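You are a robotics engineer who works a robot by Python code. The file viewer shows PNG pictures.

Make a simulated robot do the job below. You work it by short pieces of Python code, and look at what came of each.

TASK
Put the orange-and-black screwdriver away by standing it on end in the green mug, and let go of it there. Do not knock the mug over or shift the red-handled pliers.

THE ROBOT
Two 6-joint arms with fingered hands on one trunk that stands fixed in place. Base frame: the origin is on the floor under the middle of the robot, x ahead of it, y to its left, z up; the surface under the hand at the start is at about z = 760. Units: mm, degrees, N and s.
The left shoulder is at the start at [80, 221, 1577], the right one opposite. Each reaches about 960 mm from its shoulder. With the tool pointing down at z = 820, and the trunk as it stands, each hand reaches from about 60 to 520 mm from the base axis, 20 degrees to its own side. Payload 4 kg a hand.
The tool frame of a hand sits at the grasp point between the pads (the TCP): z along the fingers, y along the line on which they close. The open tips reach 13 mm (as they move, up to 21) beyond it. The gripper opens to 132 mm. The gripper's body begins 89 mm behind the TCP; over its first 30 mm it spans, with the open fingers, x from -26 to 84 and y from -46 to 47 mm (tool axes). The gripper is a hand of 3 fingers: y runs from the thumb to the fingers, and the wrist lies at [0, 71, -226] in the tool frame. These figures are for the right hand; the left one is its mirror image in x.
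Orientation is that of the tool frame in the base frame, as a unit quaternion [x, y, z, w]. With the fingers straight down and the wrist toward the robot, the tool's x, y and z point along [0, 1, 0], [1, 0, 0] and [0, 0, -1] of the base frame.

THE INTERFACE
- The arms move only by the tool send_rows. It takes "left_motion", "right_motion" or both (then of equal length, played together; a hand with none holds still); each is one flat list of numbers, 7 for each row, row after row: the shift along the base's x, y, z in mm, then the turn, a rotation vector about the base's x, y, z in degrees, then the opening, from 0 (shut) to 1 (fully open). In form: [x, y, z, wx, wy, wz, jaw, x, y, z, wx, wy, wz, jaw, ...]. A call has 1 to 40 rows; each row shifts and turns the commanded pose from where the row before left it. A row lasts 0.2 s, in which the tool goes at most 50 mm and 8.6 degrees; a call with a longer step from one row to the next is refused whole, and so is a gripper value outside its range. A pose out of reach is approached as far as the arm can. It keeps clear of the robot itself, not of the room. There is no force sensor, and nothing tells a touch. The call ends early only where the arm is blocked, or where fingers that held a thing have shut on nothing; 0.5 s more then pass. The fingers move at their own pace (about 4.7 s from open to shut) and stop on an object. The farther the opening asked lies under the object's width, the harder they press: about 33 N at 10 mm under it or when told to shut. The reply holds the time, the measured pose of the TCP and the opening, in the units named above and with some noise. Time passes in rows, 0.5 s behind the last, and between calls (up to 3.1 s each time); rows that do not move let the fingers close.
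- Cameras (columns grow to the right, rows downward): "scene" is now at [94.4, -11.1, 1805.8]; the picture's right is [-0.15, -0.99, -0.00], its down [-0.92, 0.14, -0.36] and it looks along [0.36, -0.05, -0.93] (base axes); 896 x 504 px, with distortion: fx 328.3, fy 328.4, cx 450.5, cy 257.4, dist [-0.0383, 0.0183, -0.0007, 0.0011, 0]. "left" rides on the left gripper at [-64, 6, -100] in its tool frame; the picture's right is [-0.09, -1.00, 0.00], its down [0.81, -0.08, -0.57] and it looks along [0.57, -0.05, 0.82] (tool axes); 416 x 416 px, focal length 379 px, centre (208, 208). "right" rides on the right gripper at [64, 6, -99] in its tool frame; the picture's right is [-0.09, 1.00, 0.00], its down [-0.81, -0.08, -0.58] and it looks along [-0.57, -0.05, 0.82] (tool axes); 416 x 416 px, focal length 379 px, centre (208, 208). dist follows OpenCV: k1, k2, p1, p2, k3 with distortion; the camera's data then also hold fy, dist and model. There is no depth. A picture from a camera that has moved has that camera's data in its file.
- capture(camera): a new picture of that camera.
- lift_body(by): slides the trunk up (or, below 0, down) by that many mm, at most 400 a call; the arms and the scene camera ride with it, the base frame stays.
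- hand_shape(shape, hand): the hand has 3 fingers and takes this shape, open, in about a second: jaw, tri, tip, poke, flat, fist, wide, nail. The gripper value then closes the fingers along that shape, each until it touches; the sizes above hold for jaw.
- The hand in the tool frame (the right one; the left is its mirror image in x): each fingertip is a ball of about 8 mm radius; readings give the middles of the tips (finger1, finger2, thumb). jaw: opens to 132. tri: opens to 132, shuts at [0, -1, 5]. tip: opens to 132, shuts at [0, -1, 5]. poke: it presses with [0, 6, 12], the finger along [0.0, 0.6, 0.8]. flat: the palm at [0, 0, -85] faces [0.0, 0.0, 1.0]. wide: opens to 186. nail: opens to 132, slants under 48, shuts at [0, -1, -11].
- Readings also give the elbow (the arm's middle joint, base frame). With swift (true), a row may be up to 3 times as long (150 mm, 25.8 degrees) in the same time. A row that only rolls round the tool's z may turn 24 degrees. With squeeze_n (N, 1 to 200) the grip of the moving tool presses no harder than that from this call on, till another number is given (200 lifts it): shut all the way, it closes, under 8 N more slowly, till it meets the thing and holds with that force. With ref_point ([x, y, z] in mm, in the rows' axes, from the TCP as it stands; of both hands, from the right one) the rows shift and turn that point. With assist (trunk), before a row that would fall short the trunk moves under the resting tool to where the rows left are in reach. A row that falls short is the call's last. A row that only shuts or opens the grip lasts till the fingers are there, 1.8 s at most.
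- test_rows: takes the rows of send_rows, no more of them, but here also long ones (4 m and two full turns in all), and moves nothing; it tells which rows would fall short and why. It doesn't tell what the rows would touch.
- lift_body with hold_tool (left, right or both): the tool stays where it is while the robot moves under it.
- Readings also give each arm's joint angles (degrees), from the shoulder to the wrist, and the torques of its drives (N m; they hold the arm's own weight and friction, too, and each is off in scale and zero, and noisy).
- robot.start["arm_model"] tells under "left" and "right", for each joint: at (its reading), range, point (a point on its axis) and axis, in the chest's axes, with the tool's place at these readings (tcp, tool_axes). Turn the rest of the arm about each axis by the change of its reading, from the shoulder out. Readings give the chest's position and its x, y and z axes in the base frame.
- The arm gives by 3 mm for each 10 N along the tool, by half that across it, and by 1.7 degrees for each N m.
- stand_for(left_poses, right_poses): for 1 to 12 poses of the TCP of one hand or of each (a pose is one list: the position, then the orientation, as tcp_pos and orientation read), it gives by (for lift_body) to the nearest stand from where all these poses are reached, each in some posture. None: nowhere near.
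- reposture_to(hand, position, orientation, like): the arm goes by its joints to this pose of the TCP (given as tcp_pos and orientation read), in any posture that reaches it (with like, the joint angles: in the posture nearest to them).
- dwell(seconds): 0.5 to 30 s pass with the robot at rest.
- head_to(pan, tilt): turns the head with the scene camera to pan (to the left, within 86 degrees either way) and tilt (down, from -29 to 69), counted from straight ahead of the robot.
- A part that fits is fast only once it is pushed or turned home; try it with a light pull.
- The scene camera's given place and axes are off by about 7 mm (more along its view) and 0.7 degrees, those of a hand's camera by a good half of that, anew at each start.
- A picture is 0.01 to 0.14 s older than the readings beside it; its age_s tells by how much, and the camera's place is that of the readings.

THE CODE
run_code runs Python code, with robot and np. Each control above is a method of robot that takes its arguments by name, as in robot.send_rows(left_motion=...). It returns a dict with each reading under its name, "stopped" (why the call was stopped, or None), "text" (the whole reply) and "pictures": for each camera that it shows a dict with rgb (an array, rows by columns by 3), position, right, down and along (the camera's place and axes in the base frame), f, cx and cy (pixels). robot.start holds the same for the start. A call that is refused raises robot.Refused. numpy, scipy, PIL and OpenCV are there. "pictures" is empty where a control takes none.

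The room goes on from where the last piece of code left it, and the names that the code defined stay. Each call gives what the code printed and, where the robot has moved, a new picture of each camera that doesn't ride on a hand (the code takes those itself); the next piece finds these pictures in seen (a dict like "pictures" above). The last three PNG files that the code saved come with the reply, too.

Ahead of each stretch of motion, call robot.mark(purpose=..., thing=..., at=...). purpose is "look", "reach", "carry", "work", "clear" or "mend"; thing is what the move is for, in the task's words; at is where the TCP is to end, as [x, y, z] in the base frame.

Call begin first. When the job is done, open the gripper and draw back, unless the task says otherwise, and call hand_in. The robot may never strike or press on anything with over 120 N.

Request:
begin()

```text
The code runs in /workdir/runs/start0.
clock: 0.0
left_tcp_pos: [635.7, -15.5, 1073.7]
left_orientation: [0.708, 0.707, 0.001, -0.001]
left_width: 131.8
left_shape: jaw
left_fingertips: [[-11.8, 74.5, 6.2], [12.5, 74.1, 4.6], [0.3, -75.7, 3.8]]
left_joint angles: [-20.7, 58.6, 0.0, 18.7, 14.5, -114.6, 22.3]
left_joint torques: [0.37, 23.44, -2.2, 7.25, 0.37, -0.29, 0.17]
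left_elbow: [397.9, 104.0, 1414.8]
right_tcp_pos: [497.2, -475.7, 944.1]
right_orientation: [0.707, 0.708, 0.0, -0.002]
right_width: 131.9
right_shape: jaw
right_fingertips: [[12.2, 74.2, 4.7], [-11.9, 74.4, 5.1], [-0.1, -74.2, 3.8]]
right_joint angles: [27.5, 28.9, 0.0, 51.5, -19.2, -115.6, -30.4]
right_joint torques: [1.32, 17.39, -0.52, 6.64, -0.28, -0.36, 0.1]
right_elbow: [269.8, -317.7, 1266.5]
trunk travel left (down, up): [-829.0, 11.0]
chest position: [4.7, -2.1, 1576.2]
chest axes: [[1.0, 0.0, -0.0034], [0.0, 1.0, 0.0014], [0.0034, -0.0014, 1.0]]
head pan, tilt: [-8.4, 68.8]
at 0 s; pictures: scene
```

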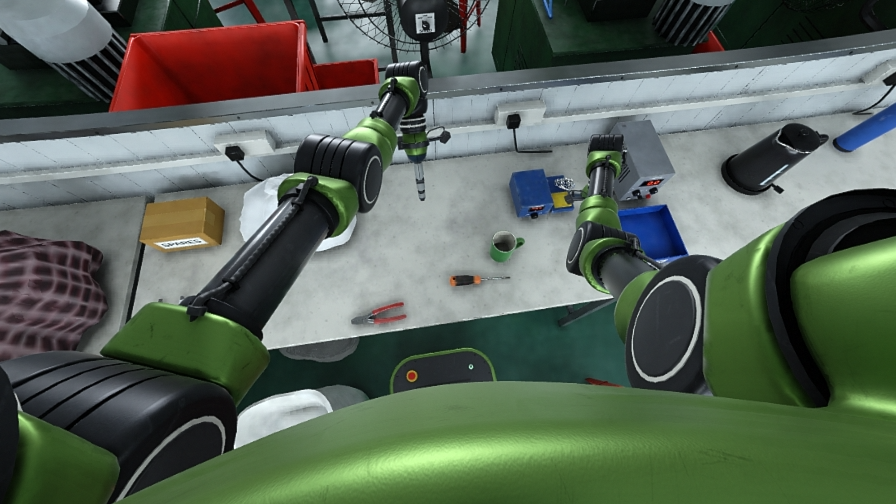

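```python
import numpy as np, cv2
from PIL import Image
print(robot.start.keys())
print(robot.start['arm_model'])
s=robot.capture(camera='scene')
p=s['pictures']['scene']
print({k:v for k,v in p.items() if k!='rgb'})
im=Image.fromarray(p['rgb'])
im.crop((420,200,560,310)).resize((1120,880),Image.BICUBIC).save('a.png')
for c in ['left','right']:
    r=robot.capture(camera=c)['pictures'][c]
    print({k:v for k,v in r.items() if k!='rgb'})
    Image.fromarray(r['rgb']).resize((832,832),Image.BICUBIC).save(c+'.png')
```

```text
dict_keys(['stopped', 'text', 'clock', 'left_tcp_pos', 'left_orientation', 'left_width', 'left_shape', 'left_fingertips', 'left_joint angles', 'left_joint torques', 'left_elbow', 'right_tcp_pos', 'right_orientation', 'right_width', 'right_shape', 'right_fingertips', 'right_joint angles', 'right_joint torques', 'right_elbow', 'trunk travel left (down, up)', 'chest position', 'chest axes', 'head pan, tilt', 'pictures', 'arm_model'])
{'left': {'at': [-20.73, 58.6, 0.0, 18.73, 14.46, -114.64, 22.31], 'range': [[-107.0, 107.0], [-66.0, 124.0], [0.0, 0.0], [2.0, 147.0], [-164.0, 164.0], [-115.0, 115.0], [-172.0, 172.0]], 'point': [[74.2, 223.1, 103.7], [74.6, 223.0, 0.1], [164.6, 188.9, -58.2], [393.0, 102.5, -161.7], [485.3, 67.5, -222.3], [697.6, -12.9, -272.5], [652.9, -12.9, -326.4]], 'axis': [[-0.0034, 0.0014, 1.0], [-0.354, -0.9352, 0.0001], [0.0, 0.0, 0.0], [-0.354, -0.9352, 0.0001], [-0.9132, 0.3457, 0.2158], [-0.2924, -0.9247, 0.2438], [0.6387, 0.0009, 0.7694]], 'slides': [False, False, False, False, False, False, False], 'tcp': [628.1, -13.2, -498.5], 'tool_axes': [[0.0004, 1.0, -0.0015], [1.0, -0.0004, 0.0053], [0.0053, -0.0015, -1.0]]}, 'right': {'at': [27.55, 28.93, 0.0, 51.48, -19.21, -115.62, -30.37], 'range': [[-107.0, 107.0], [-66.0, 124.0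], [0.0, 0.0], [2.0, 147.0], [-164.0, 164.0], [-115.0, 115.0], [-172.0, 172.0]], 'point': [[74.2, -218.5, 104.3], [74.6, -218.7, 0.7], [123.2, -244.0, -97.6], [265.9, -318.4, -308.3], [356.2, -365.4, -363.6], [559.6, -471.5, -401.6], [515.0, -471.6, -455.4]], 'axis': [[0.0034, -0.0014, -1.0], [-0.4625, -0.8866, -0.0004], [0.0, 0.0, 0.0], [-0.4625, -0.8866, -0.0004], [0.8748, -0.4563, -0.163], [-0.3893, -0.8622, 0.3242], [-0.6384, -0.0013, -0.7697]], 'slides': [False, False, False, False, False, False, False], 'tcp': [490.2, -471.9, -627.6], 'tool_axes': [[0.0001, 1.0, -0.0017], [1.0, -0.0001, 0.0058], [0.0058, -0.0017, -1.0]]}}
{'position': array([  94.4,  -11.1, 1805.8]), 'right': array([-1.463e-01, -9.892e-01, -8.000e-04]), 'down': array([-0.9232,  0.1369, -0.359 ]), 'along': array([ 0.3553, -0.0517, -0.9333]), 'f': 328.3, 'cx': 450.5, 'cy': 257.4, 'fy': 328.4, 'dist': array([-0.0383,  0.0183, -0.0007,  0.0011,  0.    ]), 'model': 'radial', 'age_s': 0.114}
{'position': array([ 640.5,  -81.9, 1173.5]), 'right': array([-0.9957, -0.0928, -0.    ]), 'down': array([-0.0759,  0.8141,  0.5758]), 'along': array([-0.0534,  0.5734, -0.8176]), 'f': 379.4, 'cx': 208.0, 'cy': 208.0, 'age_s': 0.104}
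{'position': array([ 503.2, -410.3, 1043.7]), 'right': array([ 0.9957, -0.0929, -0.002 ]), 'down': array([-0.075 , -0.8156,  0.5737]), 'along': array([-0.0549, -0.571 , -0.8191]), 'f': 379.4, 'cx': 208.0, 'cy': 208.0, 'age_s': 0.102}
at 0 s; pictures: a.png, left.png, right.png
```

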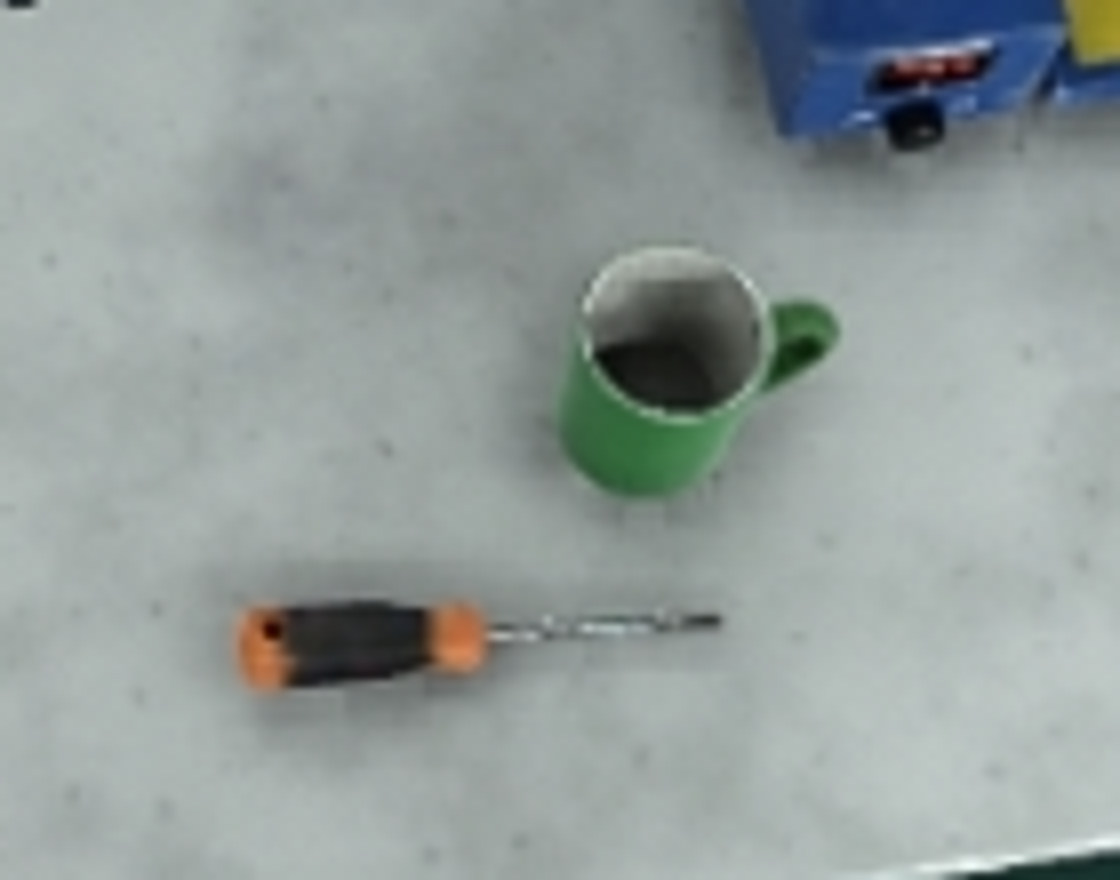

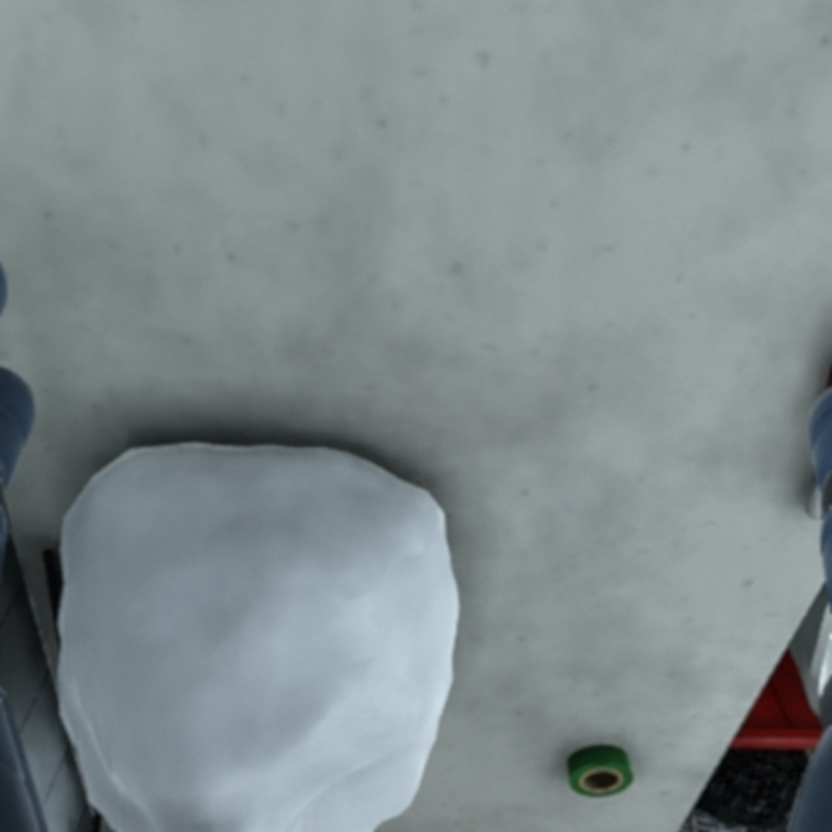

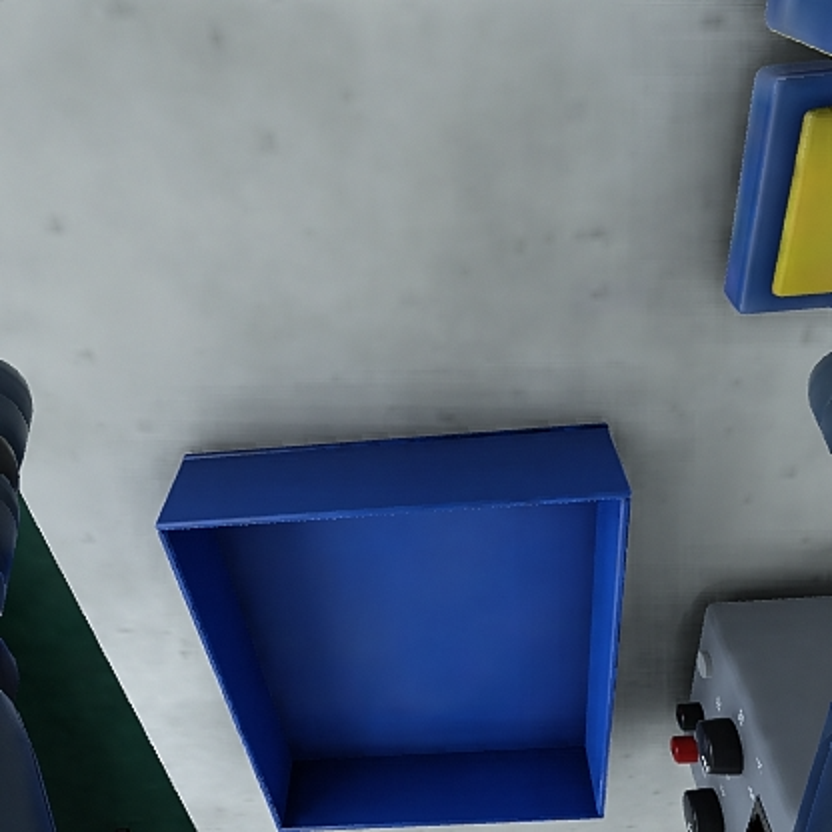

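```python
from scipy.spatial.transform import Rotation as R
def ray(p,u,v):
    if 'dist' in p and p['dist'] is not None:
        K=np.array([[p['f'],0,p['cx']],[0,p.get('fy',p['f']),p['cy']],[0,0,1]])
        x,y=cv2.undistortPoints(np.array([[[u,v]]],float),K,np.array(p['dist'],float))[0,0]
    else:
        x=(u-p['cx'])/p['f'];y=(v-p['cy'])/p['f']
    d=np.array(p['right'])*x+np.array(p['down'])*y+np.array(p['along'])
    return np.array(p['position'],float),d/np.linalg.norm(d)
def onz(p,u,v,z):
    o,d=ray(p,u,v);return o+d*(z-o[2])/d[2]
def proj(p,X):
    X=np.atleast_2d(X)-np.array(p['position'])
    c=np.stack([X@np.array(p['right']),X@np.array(p['down']),X@np.array(p['along'])],1)
    K=np.array([[p['f'],0,p['cx']],[0,p.get('fy',p['f']),p['cy']],[0,0,1]])
    return cv2.projectPoints(c,np.zeros(3),np.zeros(3),K,np.array(p.get('dist',np.zeros(5)),float))[0][:,0]
S0=p
def c(u,v): return (420+u/8-0.5,200+v/8-0.5)
for n,(u,v,z) in dict(butt=(237,648,775),neck=(488,637,775),tip=(722,621,772),h1=(360,600,775),h2=(360,682,775),
   rimL=(582,335,860),rimR=(772,335,860),rimT=(677,247,860),rimB=(677,420,860),botB=(640,496,760),botL=(560,420,760)).items():
    print(n,onz(p,*c(u,v),z).round(1))
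for z in [840,850,860,870,880]:
    print(z,onz(p,*c(677,334),z).round(1))
print(onz(p,*c(642,415),760))
print('pliers',onz(p,352,320,765),onz(p,405,305,765),onz(p,406,316,765))
print('edge',onz(p,280,347,760),onz(p,600,298,760))
print('solder',onz(p,518,217,760),onz(p,552,213,760))
ims=[robot.capture(camera='scene')['pictures']['scene']['rgb'].astype(float) for i in range(8)]
av=np.mean(ims,0).astype(np.uint8)
Image.fromarray(av).crop((420,200,560,310)).resize((1120,880),Image.LANCZOS).save('a.png')
Image.fromarray(av).crop((300,40,720,360)).resize((1260,960),Image.LANCZOS).save('b.png')
```

```text
butt [407.3 -51.9 775. ]
neck [ 396.8 -154.4  775. ]
tip [ 390.3 -251.6  772. ]
h1 [ 420.3 -105.   775. ]
h2 [385.6 -99.4 775. ]
rimL [ 488.6 -201.3  860. ]
rimR [ 477.7 -275.4  860. ]
rimT [ 520.7 -246.2  860. ]
rimB [ 447.8 -230.9  860. ]
botB [ 453.3 -231.5  760. ]
botL [ 492.5 -204.4  760. ]
840 [ 491.8 -243.2  840. ]
850 [ 487.7 -240.8  850. ]
860 [ 483.6 -238.4  860. ]
870 [ 479.4 -236.   870. ]
880 [ 475.3 -233.6  880. ]
[ 489.63636163 -239.76861071  760.        ]
pliers [325.45043662 272.63781429 765.        ] [349.5060848  100.44957707 765.        ] [313.54920171 100.82332668 765.        ]
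edge [273.67397947 502.5412505  760.        ] [ 279.50968417 -532.67254732  760.        ]
solder [ 610.55880747 -331.21178995  760.        ] [ 608.61536519 -456.62114682  760.        ]
at 0 s; pictures: a.png, b.png
```

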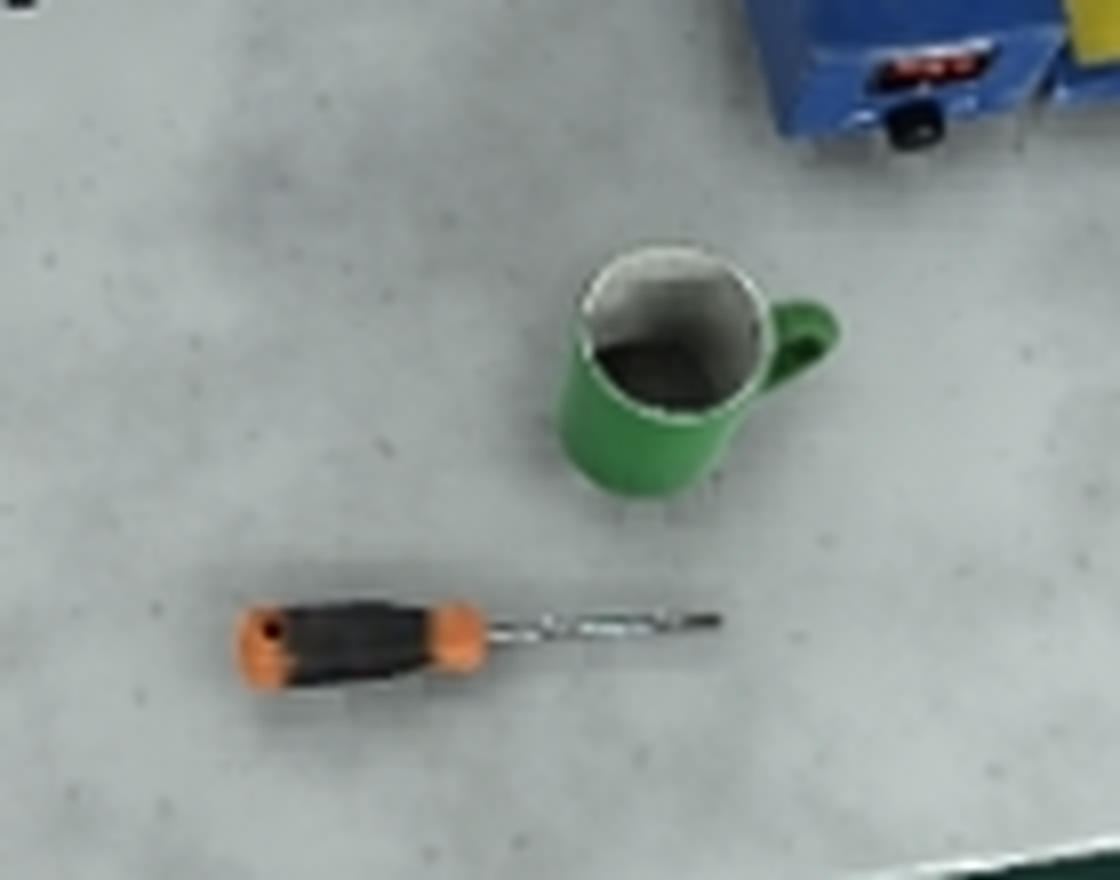

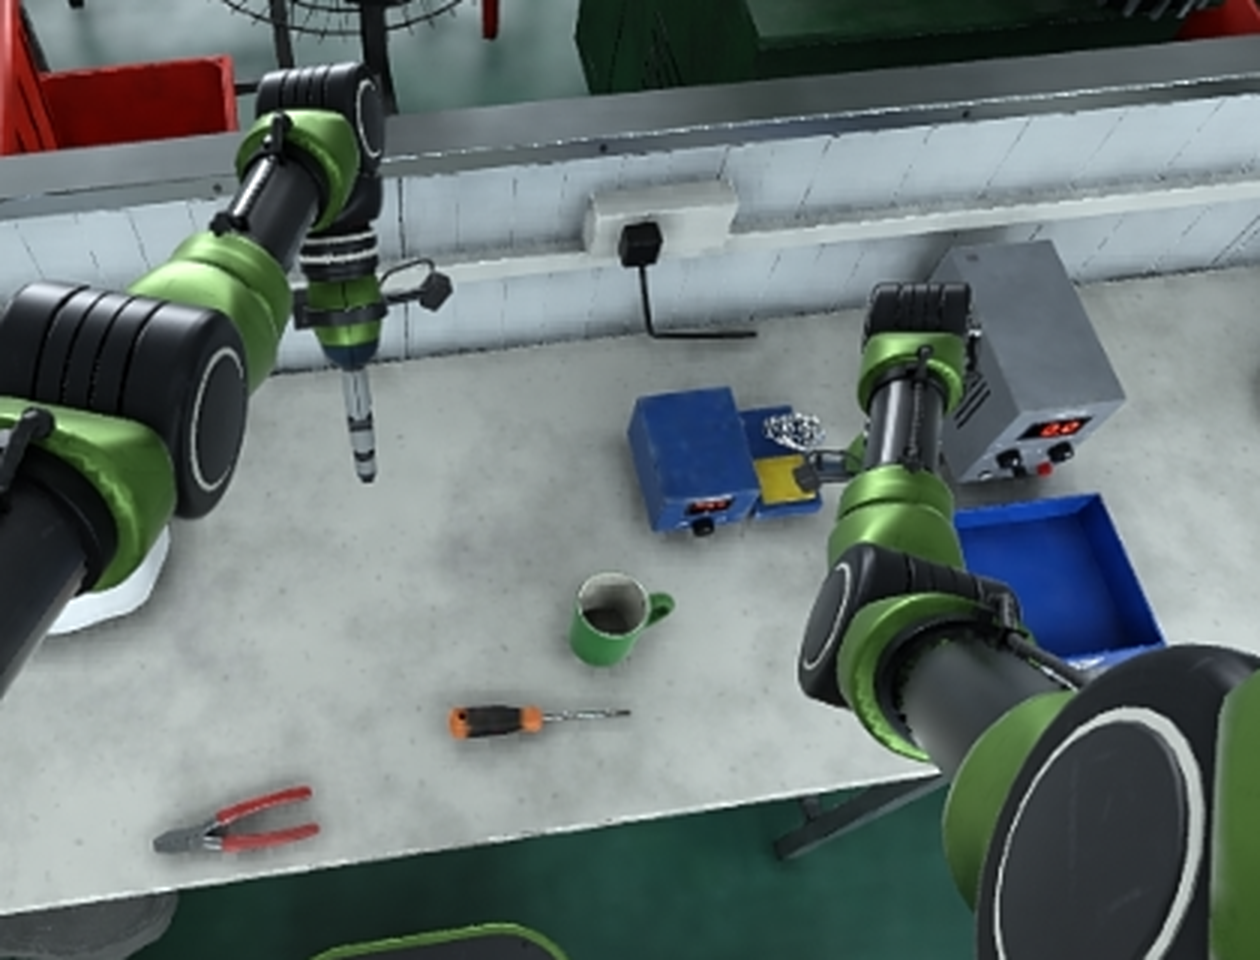

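```python
R0=R.from_matrix(np.array([[0,1,0],[1,0,0],[0,0,-1.]]).T)
Rg=R.from_euler('z',-4.9,degrees=True)*R0
st=robot.start
cur_p=np.array(st['right_tcp_pos']);cur_R=R.from_quat(st['right_orientation'])
def rows_for(p0,R_0,poses):
    out=[]
    for (p1,R1,j) in poses:
        out+=list(np.array(p1,float)-p0)+list((R1*R_0.inv()).as_rotvec(degrees=True))+[j]
        p0=np.array(p1,float);R_0=R1
    return [float(x) for x in out]
for yaw in [0,-20,-40,-60]:
    Rp=R.from_euler('z',yaw,degrees=True)*R.from_euler('x',90,degrees=True)*R0
    poses=[([402,-103,890],Rg,.5),([402,-103,780],Rg,.5),([402,-103,880],Rg,.2),([487,-240,1040],Rp,.2),([487,-240,915],Rp,.2)]
    t=robot.test_rows(right_motion=rows_for(cur_p,cur_R,poses))
    print(yaw,t['text'])
    print(robot.stand_for(right_poses=[list(map(float,a))+list(map(float,b.as_quat())) for a,b,_ in poses])['text'])
```

```text
0 right hand would fall short: row 1, 2, 3, 4, 5 (row 1: joint 5 at its end (1 is at the shoulder); short by 386.0 mm and 5.0 degrees; the last pose is in reach with the trunk moved by -800.0 mm; with assist the robot looks for a place from which the rows are in reach)
right fingertips at the last pose, as now bent (base frame): [[559.0, -233.0, 928.0], [559.0, -233.0, 904.0], [410.0, -233.0, 917.0]]
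by: None
-20 right hand would fall short: row 1, 2, 3, 4, 5 (row 1: joint 5 at its end (1 is at the shoulder); short by 386.0 mm and 5.0 degrees; the last pose is in reach with the trunk moved by -650.0 mm; with assist the robot looks for a place from which the rows are in reach)
right fingertips at the last pose, as now bent (base frame): [[556.0, -258.0, 928.0], [556.0, -259.0, 904.0], [416.0, -208.0, 917.0]]
by: None
-40 right hand would fall short: row 1, 2, 3, 4, 5 (row 1: joint 5 at its end (1 is at the shoulder); short by 386.0 mm and 5.0 degrees; the last pose is in reach with the trunk moved by -550.0 mm; with assist the robot looks for a place from which the rows are in reach)
right fingertips at the last pose, as now bent (base frame): [[545.0, -282.0, 928.0], [545.0, -282.0, 904.0], [430.0, -186.0, 917.0]]
by: None
-60 right hand would fall short: row 1, 2, 3, 5 (row 1: joint 5 at its end (1 is at the shoulder); short by 386.0 mm and 5.0 degrees; the last pose is in reach with the trunk moved by -100.0 mm; with assist the robot looks for a place from which the rows are in reach)
right fingertips at the last pose, as now bent (base frame): [[526.0, -299.0, 928.0], [526.0, -299.0, 904.0], [451.0, -171.0, 917.0]]
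by: None
at 0 s; pictures: scene
```

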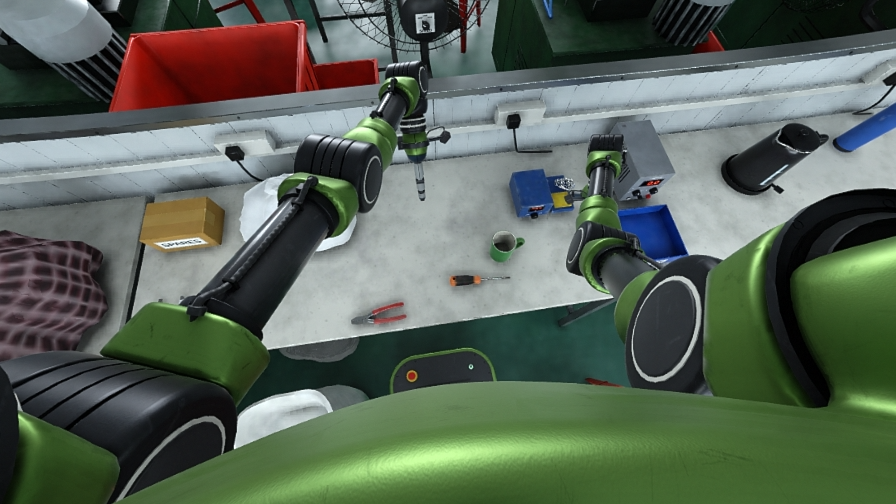

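```python
from scipy.optimize import least_squares
AM=robot.start['arm_model']
CP=np.array(st['chest position']);CA=np.array(st['chest axes']).T
def fk(h,q,dz=0,full=False):
    m=AM[h];Rt=np.eye(3);t=np.zeros(3);pts=[]
    for i in range(7):
        a=np.array(m['axis'][i]);pt=np.array(m['point'][i])
        pts.append(CA@(Rt@pt+t)+CP+[0,0,dz])
        if i==2: continue
        Ri=R.from_rotvec(a/np.linalg.norm(a)*np.radians(q[i]-m['at'][i])).as_matrix()
        t=t+Rt@(pt-Ri@pt);Rt=Rt@Ri
    P=CA@(Rt@np.array(m['tcp'])+t)+CP+[0,0,dz]
    Rm=R.from_matrix(CA@Rt@np.array(m['tool_axes']).T)
    return (P,Rm,np.array(pts)) if full else (P,Rm)
idx=[0,1,3,4,5,6]
def ik(h,P,Rm,q0,dz=0,lim=True):
    rg=np.array(AM[h]['range'])[idx]
    def f(x):
        q=np.zeros(7);q[idx]=x;p,r=fk(h,q,dz)
        return np.r_[p-np.array(P),(r*Rm.inv()).as_rotvec()*300]
    x0=np.array(q0,float)[idx]
    if lim: s=least_squares(f,np.clip(x0,rg[:,0]+.01,rg[:,1]-.01),bounds=(rg[:,0],rg[:,1]))
    else: s=least_squares(f,x0,method='lm')
    q=np.zeros(7);q[idx]=s.x
    return q,np.linalg.norm(s.fun)
np.set_printoptions(suppress=True,precision=1,linewidth=150)
q0=np.array(st['right_joint angles'])
print(fk('right',q0,full=True))
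for P in [[402,-103,890],[402,-103,850],[402,-103,780],[400,-300,900],[450,-400,930],[470,-470,944]]:
    print(P,ik('right',P,Rg,q0,lim=False))
for tilt in [0,15,30,45]:
  print('tilt',tilt)
  Rgt=Rg*R.from_euler('y',-tilt,degrees=True)
  print(' grasp z',Rgt.apply([0,0,1]),ik('right',[402,-103,780],Rgt,q0,lim=False))
  for yaw in [0,-20,-40,-60,-80,-100]:
    Rp=R.from_euler('z',yaw,degrees=True)*R.from_euler('x',90-tilt,degrees=True)*R0
    print(' ',yaw,*[ik('right',[487,-240,z],Rp,q0,lim=False) for z in (1030,915)])
```

```text
(array([ 492.9, -472.6,  946.1]), Rotation.from_matrix(array([[-0.,  1.,  0.],
                            [ 1.,  0.,  0.],
                            [ 0.,  0., -1.]])), array([[  79.3, -220.7, 1679.9],
       [  79.3, -220.8, 1576.3],
       [ 127.5, -245.9, 1477.8],
       [ 269.5, -319.8, 1266.4],
       [ 359.6, -366.7, 1210.7],
       [ 563. , -472.5, 1171.9],
       [ 518.2, -472.6, 1118.2]]))
[402, -103, 890] (array([ -15.8,    6. ,    0. ,   74.8,   15. , -118.2,   23.4]), np.float64(1.1587272527097947e-12))
[402, -103, 850] (array([ -15.8,    8.4,    0. ,   64.8,   14.1, -110.7,   21.3]), np.float64(9.235334615165517e-14))
[402, -103, 780] (array([-15.8,  17.2,   0. ,  38.5,  13.2, -93.8,  17.1]), np.float64(1.380575735269383e-13))
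[400, -300, 900] (array([  12.3,    4.2,    0. ,   78.7,   -5.6, -122.6,   -8.7]), np.float64(2.892739876288159e-13))
[450, -400, 930] (array([  22.8,   16.3,    0. ,   68. ,  -13.5, -122.2,  -21.2]), np.float64(5.305427238657904e-13))
[470, -470, 944] (array([  29. ,   25.1,    0. ,   57.3,  -17.4, -118.7,  -27.4]), np.float64(2.508560302365097e-13))
tilt 0
 grasp z [ 0.  0. -1.] (array([-15.8,  17.2,   0. ,  38.5,  13.2, -93.8,  17.1]), np.float64(1.380575735269383e-13))
  0 (array([  27.8,   39.1,    0. ,   12.1,   34.1, -132.4,  -62.8]), np.float64(37.21301265487889)) (array([  28.6,   34.1,    0. ,   12.1,   31.6, -120.8,  -63.8]), np.float64(105.6823607726012))
  -20 (array([  32.8,   35.1,    0. ,   12.1,   48.2, -125.6,  -56.8]), np.float64(0.8370369524747507)) (array([  33.7,   30. ,    0. ,   12.1,   45.4, -114.7,  -58.7]), np.float64(72.63512265650436))
  -40 (array([  36.9,   10.5,    0. ,   53.4,   71.7, -122.6,  -31.5]), np.float64(3.273902377273547e-13)) (array([  37.1,   25.2,    0. ,   12.1,   59. , -107.1,  -57.2]), np.float64(39.21327849042662))
  -60 (array([  38. ,   -3.5,    0. ,   70.3,   82.7, -106.5,  -24.3]), np.float64(5.179848291255181e-13)) (array([ 38. ,  19.6,   0. ,  12.1,  74.5, -98.4, -59.2]), np.float64(8.793134795807669))
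  -80 (array([ 32.9, -15.1,   0. ,  81. ,  92.9, -83.6, -24.3]), np.float64(3.0593843136623625e-13)) (array([ 32.9,   1.3,   0. ,  38.4,  95.4, -85.5, -50.5]), np.float64(5.966003633668125e-13))
  -100 (array([ 16. , -22.7,   0. ,  86.3, 113.2, -51.5, -34.5]), np.float64(3.7294746254148226e-13)) (array([ 16. ,  -7.8,   0. ,  48.3, 126.2, -63.2, -58.4]), np.float64(4.583965703681658e-13))
tilt 15
 grasp z [-0.  -0.3 -1. ] (array([-23.1,  31. ,   0. ,  12.1,   7.3, -84.8,  30. ]), np.float64(1.2415451740340897))
  0 (array([  26.4,   41.8,    0. ,   12.1,   28.6, -127.7,  -56.9]), np.float64(1.8838085465773928)) (array([  26.9,   36.1,    0. ,   12.1,   26.9, -115.6,  -57.8]), np.float64(66.84011614556273))
  -20 (array([  31.9,   19.2,    0. ,   52. ,   53.4, -132.5,  -29.4]), np.float64(3.068075566528696e-13)) (array([  32. ,   32.2,    0. ,   12.1,   40.3, -110. ,  -51.5]), np.float64(34.40736814313133))
  -40 (array([  35.8,    5.4,    0. ,   70.8,   67.1, -121.5,  -14.3]), np.float64(5.138604993707982e-13)) (array([  35.8,   27.5,    0. ,   12.1,   53.7, -102.7,  -48.6]), np.float64(0.5119053526002509))
  -60 (array([  36.7,   -7.1,    0. ,   84.6,   74.5, -104.3,   -6.5]), np.float64(2.947066890909099e-13)) (array([ 36.7,   3.7,   0. ,  50.4,  70.3, -97.2, -29.2]), np.float64(6.220443601681332e-13))
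  -80 (array([ 31.7, -18.2,   0. ,  94.2,  80.5, -80.3,  -2.8]), np.float64(1.9484381911302699e-13)) (array([ 31.7,  -8.5,   0. ,  63.6,  84.6, -77.5, -23.7]), np.float64(4.030356987925584e-13))
  -100 (array([ 15.8, -25.8,   0. ,  99.2,  90.1, -45.6,  -2.3]), np.float64(4.649781674823011e-13)) (array([ 15.8, -15.9,   0. ,  69.9, 108.2, -48.8, -28.6]), np.float64(2.441595231044059e-13))
tilt 30
 grasp z [-0.  -0.5 -0.9] (array([-28.9,  31.3,   0. ,  12.1,   2.4, -88.7,  43.1]), np.float64(29.38825131536512))
  0 (array([  24.2,   26.2,    0. ,   50.8,   31.1, -138.6,  -36.6]), np.float64(3.2421325775868964e-13)) (array([  24.2,   38. ,    0. ,   12.1,   22.2, -111. ,  -50.4]), np.float64(29.742824132069437))
  -20 (array([  29.1,   14.7,    0. ,   68.1,   49.5, -133.3,  -14.9]), np.float64(4.3294678197093485e-13)) (array([  29.1,   31.7,    0. ,   18.2,   35.7, -108.6,  -40.7]), np.float64(2.950514347826414e-13))
  -40 (array([  32.5,    3.4,    0. ,   82.6,   60.5, -121.6,    0.3]), np.float64(3.6129847180430187e-13)) (array([  32.5,   11.3,    0. ,   51.8,   51.5, -108.6,  -20.6]), np.float64(1.184187006618254e-13))
  -60 (array([  33.1,   -7.7,    0. ,   94.5,   65.7, -104.5,   10.6]), np.float64(3.802098151288798e-13)) (array([ 33.1,  -1.3,   0. ,  67.5,  62.4, -95.4,  -8.2]), np.float64(2.710211426213269e-13))
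  -80 (array([ 28.4, -17.9,   0. , 103.4,  67.9, -81.3,  19. ]), np.float64(4.789116328856753e-13)) (array([ 28.4, -11.6,   0. ,  77.7,  71.8, -74.6,   0.4]), np.float64(2.506217668498777e-13))
  -100 (array([ 15.2, -25.1,   0. , 108.4,  66.2, -49.9,  30.9]), np.float64(4.586079649563795e-13)) (array([ 15.2, -18.4,   0. ,  83.1,  82.8, -44.9,   6.4]), np.float64(4.1816141888069e-13))
tilt 45
 grasp z [-0.1 -0.7 -0.7] (array([-33.4,  31.3,   0. ,  12.1,  -1.6, -93.5,  53.6]), np.float64(64.69991156329745))
  0 (array([  20.5,   21.1,    0. ,   66.8,   26.3, -140.5,  -25.4]), np.float64(3.857462669582636e-13)) (array([  20.5,   33.3,    0. ,   25.6,   17.9, -113.5,  -39. ]), np.float64(4.303541802000416e-13))
  -20 (array([  24.8,   12.6,    0. ,   78.8,   42.9, -134.4,   -3.2]), np.float64(2.839436787922233e-13)) (array([  24.7,   18.8,    0. ,   50. ,   32.9, -116.3,  -20.3]), np.float64(4.16632961183711e-13))
  -40 (array([  27.5,    3.6,    0. ,   90.3,   52.8, -123.1,   13.8]), np.float64(3.5812720105871304e-13)) (array([  27.5,    7.8,    0. ,   65.3,   45.1, -109.3,   -3.6]), np.float64(3.1116564764716557e-13))
  -60 (array([  27.7,   -5.7,    0. ,  100.4,   57.1, -107.3,   27. ]), np.float64(3.5054284172772623e-13)) (array([ 27.7,  -2.1,   0. ,  77. ,  53.7, -96. ,  10.4]), np.float64(4.791541485986646e-13))
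  -80 (array([ 23.9, -14.4,   0. , 108.3,  56.8, -87. ,  39.4]), np.float64(4.873182309610699e-13)) (array([ 23.9, -10.7,   0. ,  85.5,  59.2, -76.7,  23. ]), np.float64(3.3466097345062257e-13))
  -100 (array([ 14.4, -20.7,   0. , 113.3,  50.5, -62.2,  56.3]), np.float64(2.0469436833658699e-13)) (array([ 14.4, -16.8,   0. ,  90.6,  60.7, -51.5,  37.8]), np.float64(2.387457480582347e-13))
at 0 s; pictures: none, as the robot has not moved
```

```python
from scipy.interpolate import CubicSpline, PchipInterpolator
from scipy.spatial.transform import RotationSpline
cmd=dict(p=cur_p.copy(),R=cur_R,j=1.0)
def path(wps,vmax=38,wmax=6.5,nmin=2):
    P=np.array([cmd['p']]+[w[0] for w in wps],float);Rs=[cmd['R']]+[w[1] for w in wps];J=[cmd['j']]+[w[2] for w in wps]
    d=[0]
    for i in range(len(wps)):
        d.append(d[-1]+max(np.linalg.norm(P[i+1]-P[i])/vmax,np.degrees((Rs[i+1]*Rs[i].inv()).magnitude())/wmax,.05))
    d=np.array(d)
    sp=PchipInterpolator(d,P);sj=PchipInterpolator(d,J)
    rv=PchipInterpolator(d,np.array([(r*Rs[0].inv()).as_rotvec() for r in Rs]))
    n=max(nmin,int(np.ceil(d[-1]))+1)
    while True:
        k=np.arange(n)+.5
        v=np.minimum(1,np.minimum(k,n-k)/2.0)
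        s=np.cumsum(v)/v.sum()*d[-1]
        poses=[(sp(x),R.from_rotvec(rv(x))*Rs[0],float(np.clip(sj(x),0,1))) for x in s]
        rw=np.array(rows_for(cmd['p'],cmd['R'],poses)).reshape(-1,7)
        if np.linalg.norm(rw[:,:3],axis=1).max()<min(49,vmax*1.25) and np.linalg.norm(rw[:,3:6],axis=1).max()<min(8.4,wmax*1.25): break
        n+=1
    return poses
def check(poses,q):
    for P,Rm,j in poses:
        q,e=ik('right',P,Rm,q,lim=False);print(np.round(P),q,round(e,1),round(j,2))
    print(robot.test_rows(right_motion=rows_for(cmd['p'],cmd['R'],poses))['text'])
def go(poses,**kw):
    global last
    last=robot.send_rows(right_motion=rows_for(cmd['p'],cmd['R'],poses),**kw)
    cmd.update(p=np.array(poses[-1][0],float),R=poses[-1][1],j=poses[-1][2])
    print('stopped',last['stopped'])
    for k in last:
        if k.startswith('right') or k in('clock','chest position','left_tcp_pos'): print(k,last[k])
    return last
def fakecam(P,Rm):
    return dict(position=np.array(P)+Rm.apply([64,6,-99]),right=Rm.apply([-.093,.9957,0]),down=Rm.apply([-.8156,-.075,-.5737]),along=Rm.apply([-.571,-.055,.819]),f=379.4,cx=208,cy=208)
def lean(a,Rm): return R.from_euler('y',-a,degrees=True)*Rm
W1=([415,-115,905],lean(9,Rg),.6)
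fc=fakecam(W1[0],W1[1])
print(proj(fc,[[407,-52,775],[390,-252,772],[487,-240,860],[525,-240,860],[487,-278,860],[487,-240,760]]))
poses=path([([462,-300,942],lean(12,Rg),.8),W1])
check(poses,q0)
```

```text
[[129.9 -39.9]
 [182.5 257.6]
 [350.2 300.4]
 [410.9 285.4]
 [348.2 339.2]
 [293.5 209.2]]
[ 495. -465.  944.] [  27.    28.2    0.    52.5  -18.1 -115.5  -29.4] 0.0 0.99
[ 490. -435.  944.] [  25.    22.     0.    62.8  -14.9 -117.7  -26.6] 0.0 0.95
[ 482. -394.  944.] [  21.9   15.3    0.    73.1  -10.8 -118.9  -21.6] 0.0 0.91
[ 474. -353.  943.] [  18.1    9.9    0.    80.5   -6.9 -119.1  -16. ] 0.0 0.86
[ 465. -313.  942.] [  13.5    6.     0.    85.4   -3.7 -119.3  -10. ] 0.0 0.81
[ 456. -273.  940.] [   8.3    3.3    0.    88.3   -0.9 -119.7   -4. ] 0.0 0.77
[ 446. -233.  935.] [   2.7    1.4    0.    89.6    2.2 -119.1    2.5] 0.0 0.73
[ 436. -193.  927.] [  -3.2    0.3    0.    89.4    5.3 -117.9    9.1] 0.0 0.68
[ 426. -154.  916.] [  -9.2    0.2    0.    87.8    8.5 -116.3   15.6] 0.0 0.64
[ 418. -125.  908.] [ -13.6    0.7    0.    85.6   11.  -115.    20.3] 0.0 0.61
[ 415. -115.  905.] [ -15.1    1.1    0.    84.7   11.8 -114.6   21.9] 0.0 0.6
right hand would fall short: row 1, 2, 3, 4, 5, 6, 7, 8, 9, 10 (row 1: joint 5 at its end (1 is at the shoulder); short by 9.0 mm and 1.0 degrees; another posture of the arm reaches the last pose; with assist the robot looks for a place from which the rows are in reach)
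right fingertips at the last pose, as now bent (base frame): [[488.0, -107.0, 913.0], [486.0, -131.0, 913.0], [340.0, -106.0, 890.0]]
at 0 s; pictures: scene
```

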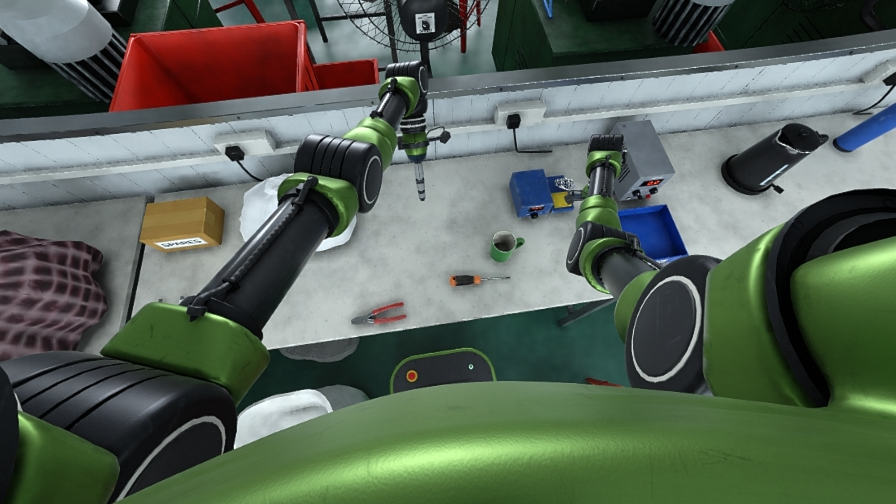

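```python
W1=([412,-95,890],lean(11,Rg),.6)
poses=path([([490,-400,943],lean(13,Rg),.9),([462,-250,935],lean(19,Rg),.75),W1])
check(poses,q0)
fc=fakecam(W1[0],W1[1])
print(proj(fc,[[407,-52,775],[402,-103,775],[390,-252,772],[487,-240,860],[525,-240,860],[487,-278,860],[487,-240,760]]))
```

```text
[ 497. -467.  944.] [  27.3   27.8    0.    53.3  -17.5 -115.2  -29.2] 0.0 0.99
[ 494. -439.  944.] [  26.1   20.7    0.    65.2  -12.9 -115.8  -25.6] 0.0 0.95
[ 490. -401.  943.] [  23.5   13.8    0.    75.4   -8.3 -115.2  -20.8] 0.0 0.9
[ 485. -362.  942.] [  19.6    9.     0.    81.7   -5.5 -114.8  -16.4] 0.0 0.86
[ 478. -322.  940.] [  15.1    4.8    0.    86.6   -2.9 -114.   -11.4] 0.0 0.82
[ 469. -282.  938.] [   9.9    1.5    0.    90.1   -0.5 -113.    -5.7] 0.0 0.78
[ 460. -243.  934.] [   4.3   -0.8    0.    92.1    1.7 -112.4    0.4] 0.0 0.74
[ 450. -205.  928.] [  -1.5   -2.     0.    92.3    4.  -111.7    6.6] 0.0 0.71
[ 439. -168.  918.] [  -7.4   -2.2    0.    90.8    6.4 -111.1   12.9] 0.0 0.67
[ 426. -131.  905.] [ -13.1   -1.3    0.    87.6    9.3 -110.4   19. ] 0.0 0.63
[ 416. -104.  894.] [ -17.1    0.1    0.    84.    11.7 -109.9   23.2] 0.0 0.61
[412. -95. 890.] [ -18.4    0.8    0.    82.7   12.6 -109.7   24.5] 0.0 0.6
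right hand would fall short: row 1, 2, 3, 4, 5, 6, 7, 8, 9, 10, 11 (row 1: joint 5 at its end (1 is at the shoulder); short by 6.0 mm and 1.0 degrees; another posture of the arm reaches the last pose; with assist the robot looks for a place from which the rows are in reach)
right fingertips at the last pose, as now bent (base frame): [[484.0, -87.0, 901.0], [482.0, -111.0, 901.0], [338.0, -86.0, 873.0]]
[[139.3   8.1]
 [155.7 108.6]
 [188.5 289.2]
 [361.6 337.2]
 [420.6 320.3]
 [358.7 372.6]
 [298.  237.6]]
at 0 s; pictures: scene
```

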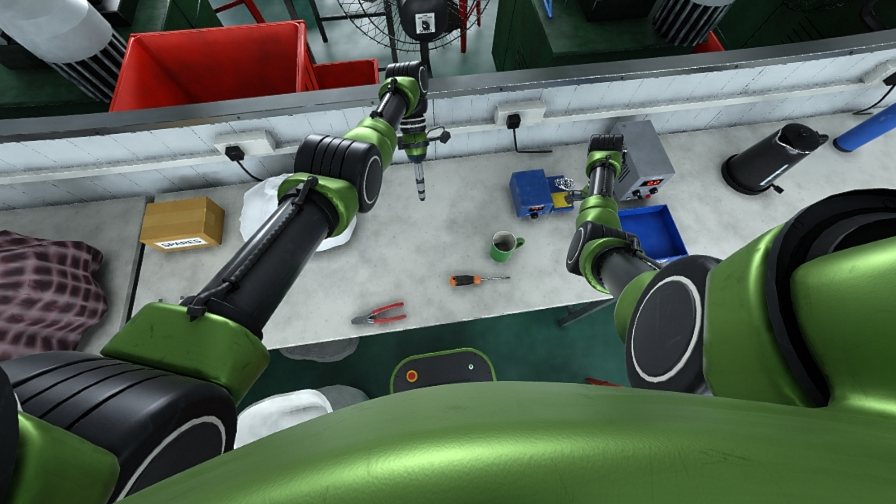

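```python
W1=([440,-105,900],lean(11,Rg),.9)
poses=path([([508,-420,940],lean(12,R.from_euler('z',-1,degrees=True)*R0),1),([490,-250,932],lean(18,Rg),.95),W1])
check(poses,q0)
fc=fakecam(W1[0],W1[1])
print(proj(fc,[[407,-52,775],[402,-103,775],[390,-252,772],[487,-240,860],[525,-240,860],[487,-278,860],[487,-240,760]]))
```

```text
[ 499. -468.  943.] [  27.2   28.4    0.    52.2  -17.9 -114.4  -29.7] 0.0 1.0
[ 505. -446.  942.] [  25.9   22.7    0.    61.9  -14.3 -113.4  -27.8] 0.0 1.0
[ 508. -413.  940.] [  23.3   17.5    0.    69.7  -10.7 -112.6  -24.1] 0.0 1.0
[ 506. -375.  938.] [  19.7   13.4    0.    75.2   -7.6 -112.8  -19.1] 0.0 0.99
[ 502. -334.  936.] [  15.4    9.7    0.    79.9   -4.3 -112.8  -13.2] 0.0 0.98
[ 497. -293.  935.] [  10.5    6.7    0.    83.4   -1.3 -112.6   -6.8] 0.0 0.97
[ 490. -253.  932.] [   5.3    4.6    0.    85.5    1.2 -112.2   -0.7] 0.0 0.95
[ 482. -215.  928.] [   0.     3.4    0.    86.2    3.4 -111.9    5. ] 0.0 0.94
[ 471. -178.  920.] [  -5.3    2.9    0.    85.6    5.7 -111.7   10.8] 0.0 0.93
[ 456. -141.  911.] [ -10.7    3.1    0.    83.6    8.3 -111.6   16.5] 0.0 0.91
[ 444. -114.  903.] [ -14.6    3.8    0.    81.3   10.6 -111.4   20.7] 0.0 0.9
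[ 440. -105.  900.] [ -15.8    4.2    0.    80.4   11.4 -111.4   22. ] 0.0 0.9
every row is in reach
right fingertips at the last pose, as now bent (base frame): [[512.0, -97.0, 911.0], [510.0, -121.0, 911.0], [366.0, -96.0, 883.0]]
[[ 78.1  -3.6]
 [102.5  97.9]
 [150.2 280.9]
 [310.2 326.1]
 [369.4 309.4]
 [311.7 362.3]
 [260.4 229.8]]
at 0 s; pictures: scene
```

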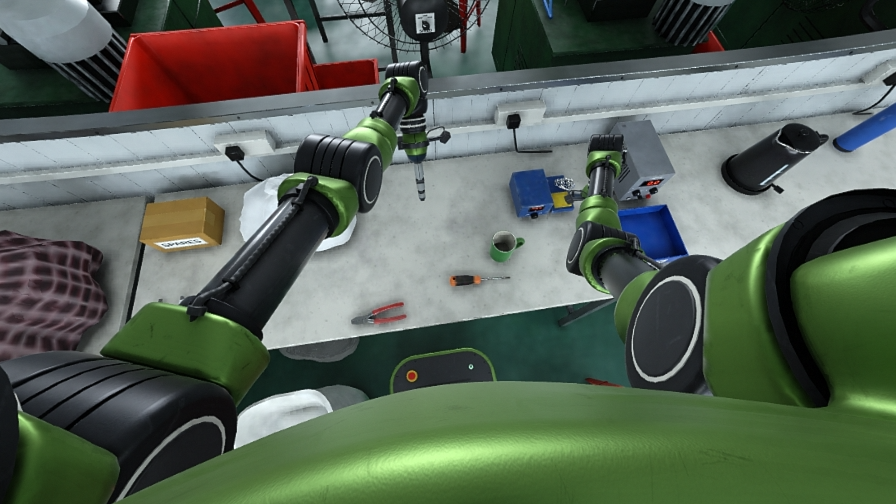

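```python
robot.mark(purpose='reach',thing='orange-and-black screwdriver',at=[402,-103,783])
go(poses)
H1=robot.capture(camera='right')['pictures']['right']
print({k:v for k,v in H1.items() if k!='rgb'})
Image.fromarray(H1['rgb']).resize((1248,1248),Image.BICUBIC).save('right.png')
```

```text
stopped None
clock 3.6
left_tcp_pos [635.6, -14.4, 1072.8]
right_tcp_pos [436.7, -103.7, 900.4]
right_orientation [0.733, 0.673, 0.071, 0.069]
right_width 119.6
right_shape jaw
right_fingertips [[11.8, 67.9, 6.1], [-11.6, 67.6, 6.5], [0.2, -68.7, 3.9]]
right_joint angles [-16.7, 3.0, 0.0, 82.1, 11.5, -111.3, 23.1]
right_joint torques [0.36, 8.29, -0.1, 6.83, 0.14, -0.34, 0.06]
right_elbow [134.8, -203.2, 1206.2]
right joints allow a turn about the tool's z of [150.0, -200.0]
chest position [4.7, -1.0, 1576.3]
{'position': array([ 429. ,  -39.2, 1000. ]), 'right': array([ 1. , -0.2,  0.2]), 'down': array([-0.3, -0.8,  0.5]), 'along': array([ 0.1, -0.6, -0.8]), 'f': 379.4, 'cx': 208.0, 'cy': 208.0, 'age_s': 0.101}
at 4 s; pictures: scene, right.png
```

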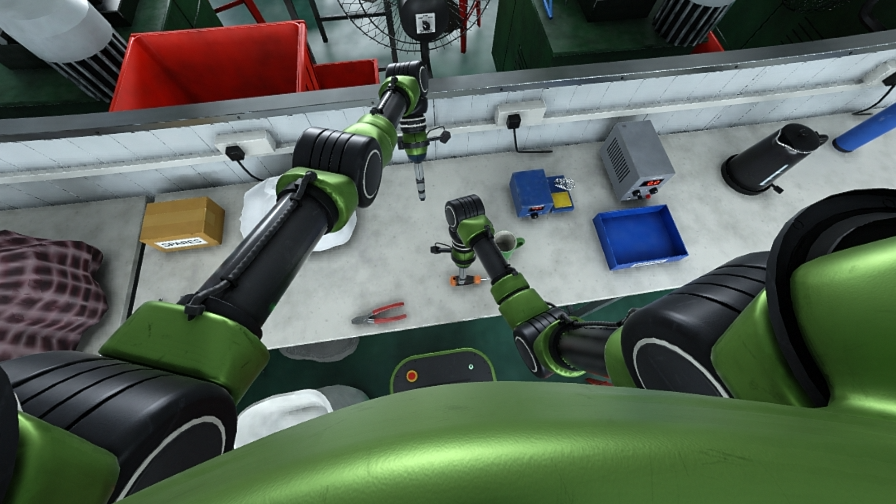

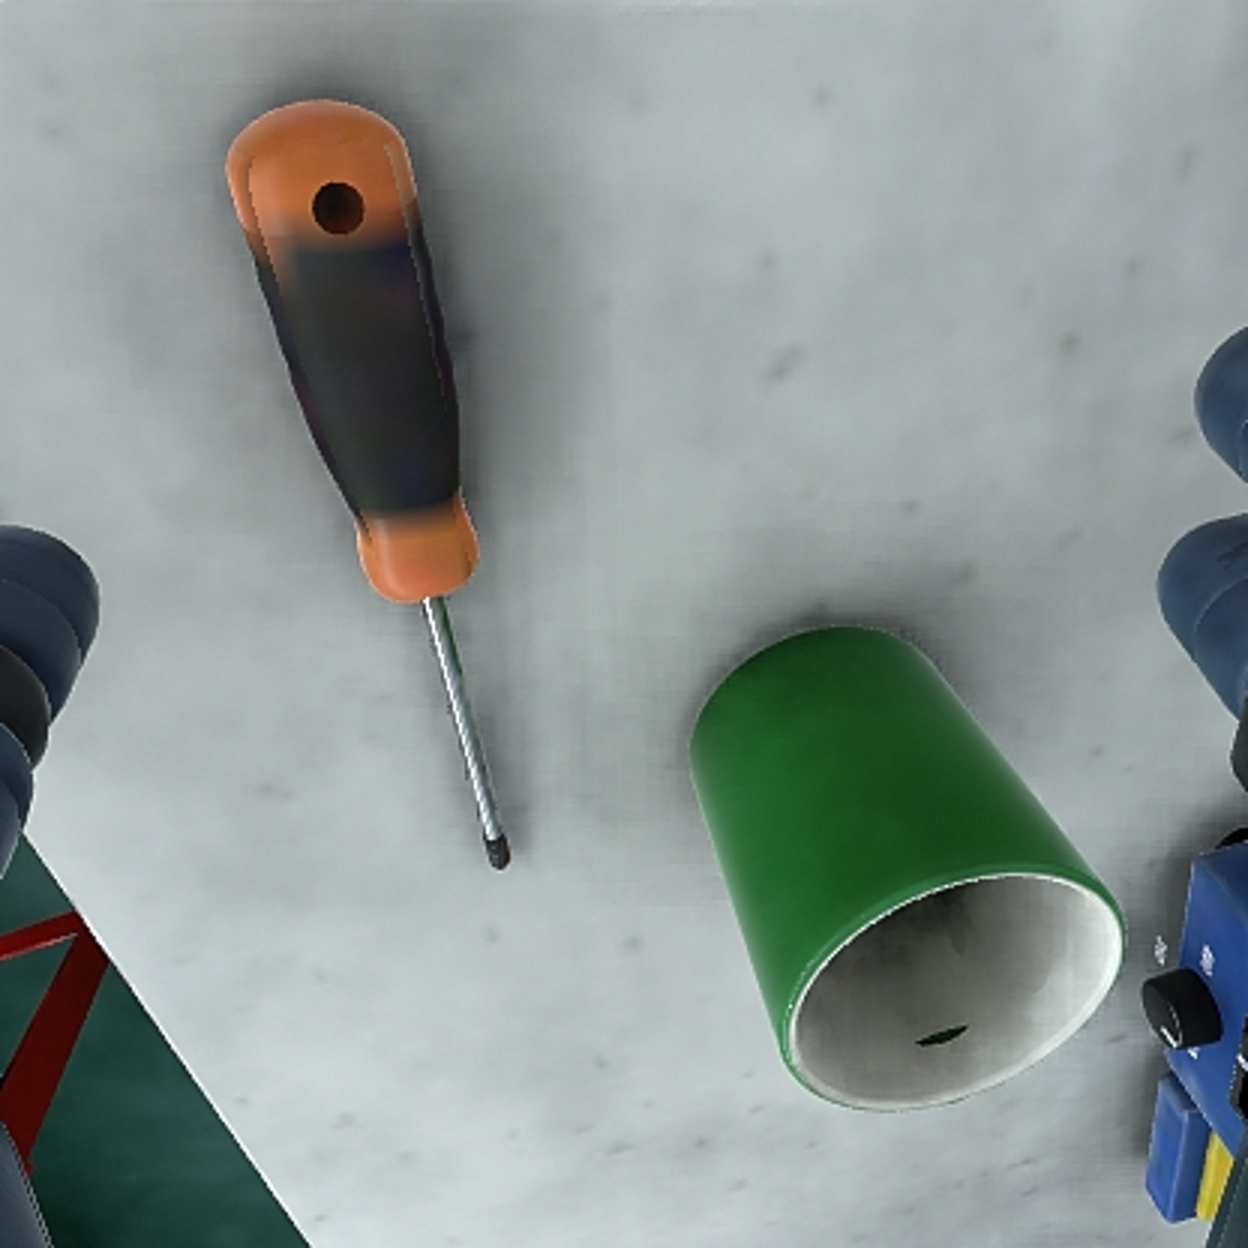

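```python
def h(u,v,k=3): return (u/k-.5,v/k-.5)
def tri(*rs):
    A=np.zeros((3,3));b=np.zeros(3)
    for o,d in rs:
        M=np.eye(3)-np.outer(d,d);A+=M;b+=M@o
    X=np.linalg.solve(A,b)
    return X,[round(float(np.linalg.norm(np.cross(X-o,d))),1) for o,d in rs]
print('tip',tri(ray(S0,*c(722,621)),ray(H1,*h(501,868))))
print('hole',tri(ray(S0,*c(272,630)),ray(H1,*h(338,208))))
print('neck',tri(ray(S0,*c(488,637)),ray(H1,*h(430,590))))
print('knob',tri(ray(S0,*c(915,132)),ray(H1,*h(1163,1015))))
rim=[(790,1030),(810,978),(860,927),(920,893),(1000,873),(1070,880),(1115,912),(1122,960),(1085,1020),(1020,1072),(950,1102),(880,1110),(825,1097),(797,1067)]
bot=[(690,750),(702,705),(740,665),(790,637),(850,626),(900,637)]
def circ(pts):
    A=np.c_[2*pts[:,:2],np.ones(len(pts))];s=np.linalg.lstsq(A,(pts[:,:2]**2).sum(1),rcond=None)[0]
    r=np.sqrt(s[2]+s[0]**2+s[1]**2);return s[:2],round(r,1),round(np.std(np.linalg.norm(pts[:,:2]-s[:2],axis=1)),2)
for z in [845,850,855,860,865,870]:
    print(z,circ(np.array([onz(H1,*h(*a),z) for a in rim])),circ(np.array([onz(S0,*c(*a),z) for a in [(584,335),(770,335),(677,249),(677,418),(610,272),(742,275),(745,395),(612,392)]])))
for z in [750,755,760,765]:
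    print('bot',z,circ(np.array([onz(H1,*h(*a),z) for a in bot])))
for z in [770,775,780]:
  print(z)
  for n,a,b in [('butt',(228,178),(408,150)),('mid0',(262,285),(430,255)),('mid',(300,400),(454,372)),('waist',(357,520),(461,495)),('collar',(362,565),(479,545))]:
    A=onz(H1,*h(*a),z);B=onz(H1,*h(*b),z);print(' ',n,(A+B)/2,np.linalg.norm(A-B).round(1))
  print('  end',onz(H1,*h(310,99),z),'tip',onz(H1,*h(501,868),z),'neck',onz(H1,*h(432,598),z))
```

```text
tip (array([ 393.6, -253. ,  779.8]), [6.1, 6.1])
hole (array([408.8, -74. , 800.1]), [8.8, 8.8])
neck (array([ 399.5, -158.1,  787.8]), [8.0, 8.0])
knob (array([ 583.3, -372.6,  804.9]), [0.9, 0.9])
845 (array([ 496.6, -273.2]), np.float64(40.7), np.float64(0.34)) (array([ 490.4, -242.2]), np.float64(37.2), np.float64(0.24))
850 (array([ 494.4, -265.7]), np.float64(39.4), np.float64(0.32)) (array([ 488.3, -241. ]), np.float64(37.0), np.float64(0.24))
855 (array([ 492.2, -258.1]), np.float64(38.1), np.float64(0.31)) (array([ 486.2, -239.8]), np.float64(36.8), np.float64(0.24))
860 (array([ 490.1, -250.6]), np.float64(36.8), np.float64(0.3)) (array([ 484.2, -238.6]), np.float64(36.6), np.float64(0.24))
865 (array([ 487.9, -243. ]), np.float64(35.5), np.float64(0.29)) (array([ 482.1, -237.4]), np.float64(36.4), np.float64(0.24))
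870 (array([ 485.7, -235.5]), np.float64(34.1), np.float64(0.28)) (array([ 480.1, -236.2]), np.float64(36.2), np.float64(0.24))
bot 750 (array([ 495.8, -270.1]), np.float64(39.5), np.float64(0.3))
bot 755 (array([ 494.5, -265.5]), np.float64(38.7), np.float64(0.29))
bot 760 (array([ 493.2, -260.8]), np.float64(37.9), np.float64(0.29))
bot 765 (array([ 491.8, -256.2]), np.float64(37.1), np.float64(0.28))
770
  butt [408.5 -80.6 770. ] 33.3
  mid0 [ 407.4 -100.3  770. ] 32.9
  mid [ 406.  -124.5  770. ] 32.0
  waist [ 404.3 -153.3  770. ] 23.5
  collar [ 403.5 -165.6  770. ] 26.7
  end [410.6 -69.7 770. ] tip [ 397.  -267.6  770. ] neck [ 402.7 -177.4  770. ]
775
  butt [408.9 -79.7 775. ] 32.6
  mid0 [407.8 -99.  775. ] 32.2
  mid [ 406.5 -122.7  775. ] 31.3
  waist [ 404.9 -150.8  775. ] 23.0
  collar [ 404.  -162.8  775. ] 26.1
  end [411.  -69.1 775. ] tip [ 397.7 -262.7  775. ] neck [ 403.3 -174.4  775. ]
780
  butt [409.4 -78.8 780. ] 31.8
  mid0 [408.3 -97.7 780. ] 31.5
  mid [ 407.  -120.8  780. ] 30.6
  waist [ 405.4 -148.3  780. ] 22.5
  collar [ 404.6 -160.1  780. ] 25.5
  end [411.4 -68.4 780. ] tip [ 398.4 -257.7  780. ] neck [ 403.9 -171.4  780. ]
at 4 s; pictures: none, as the robot has not moved
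```

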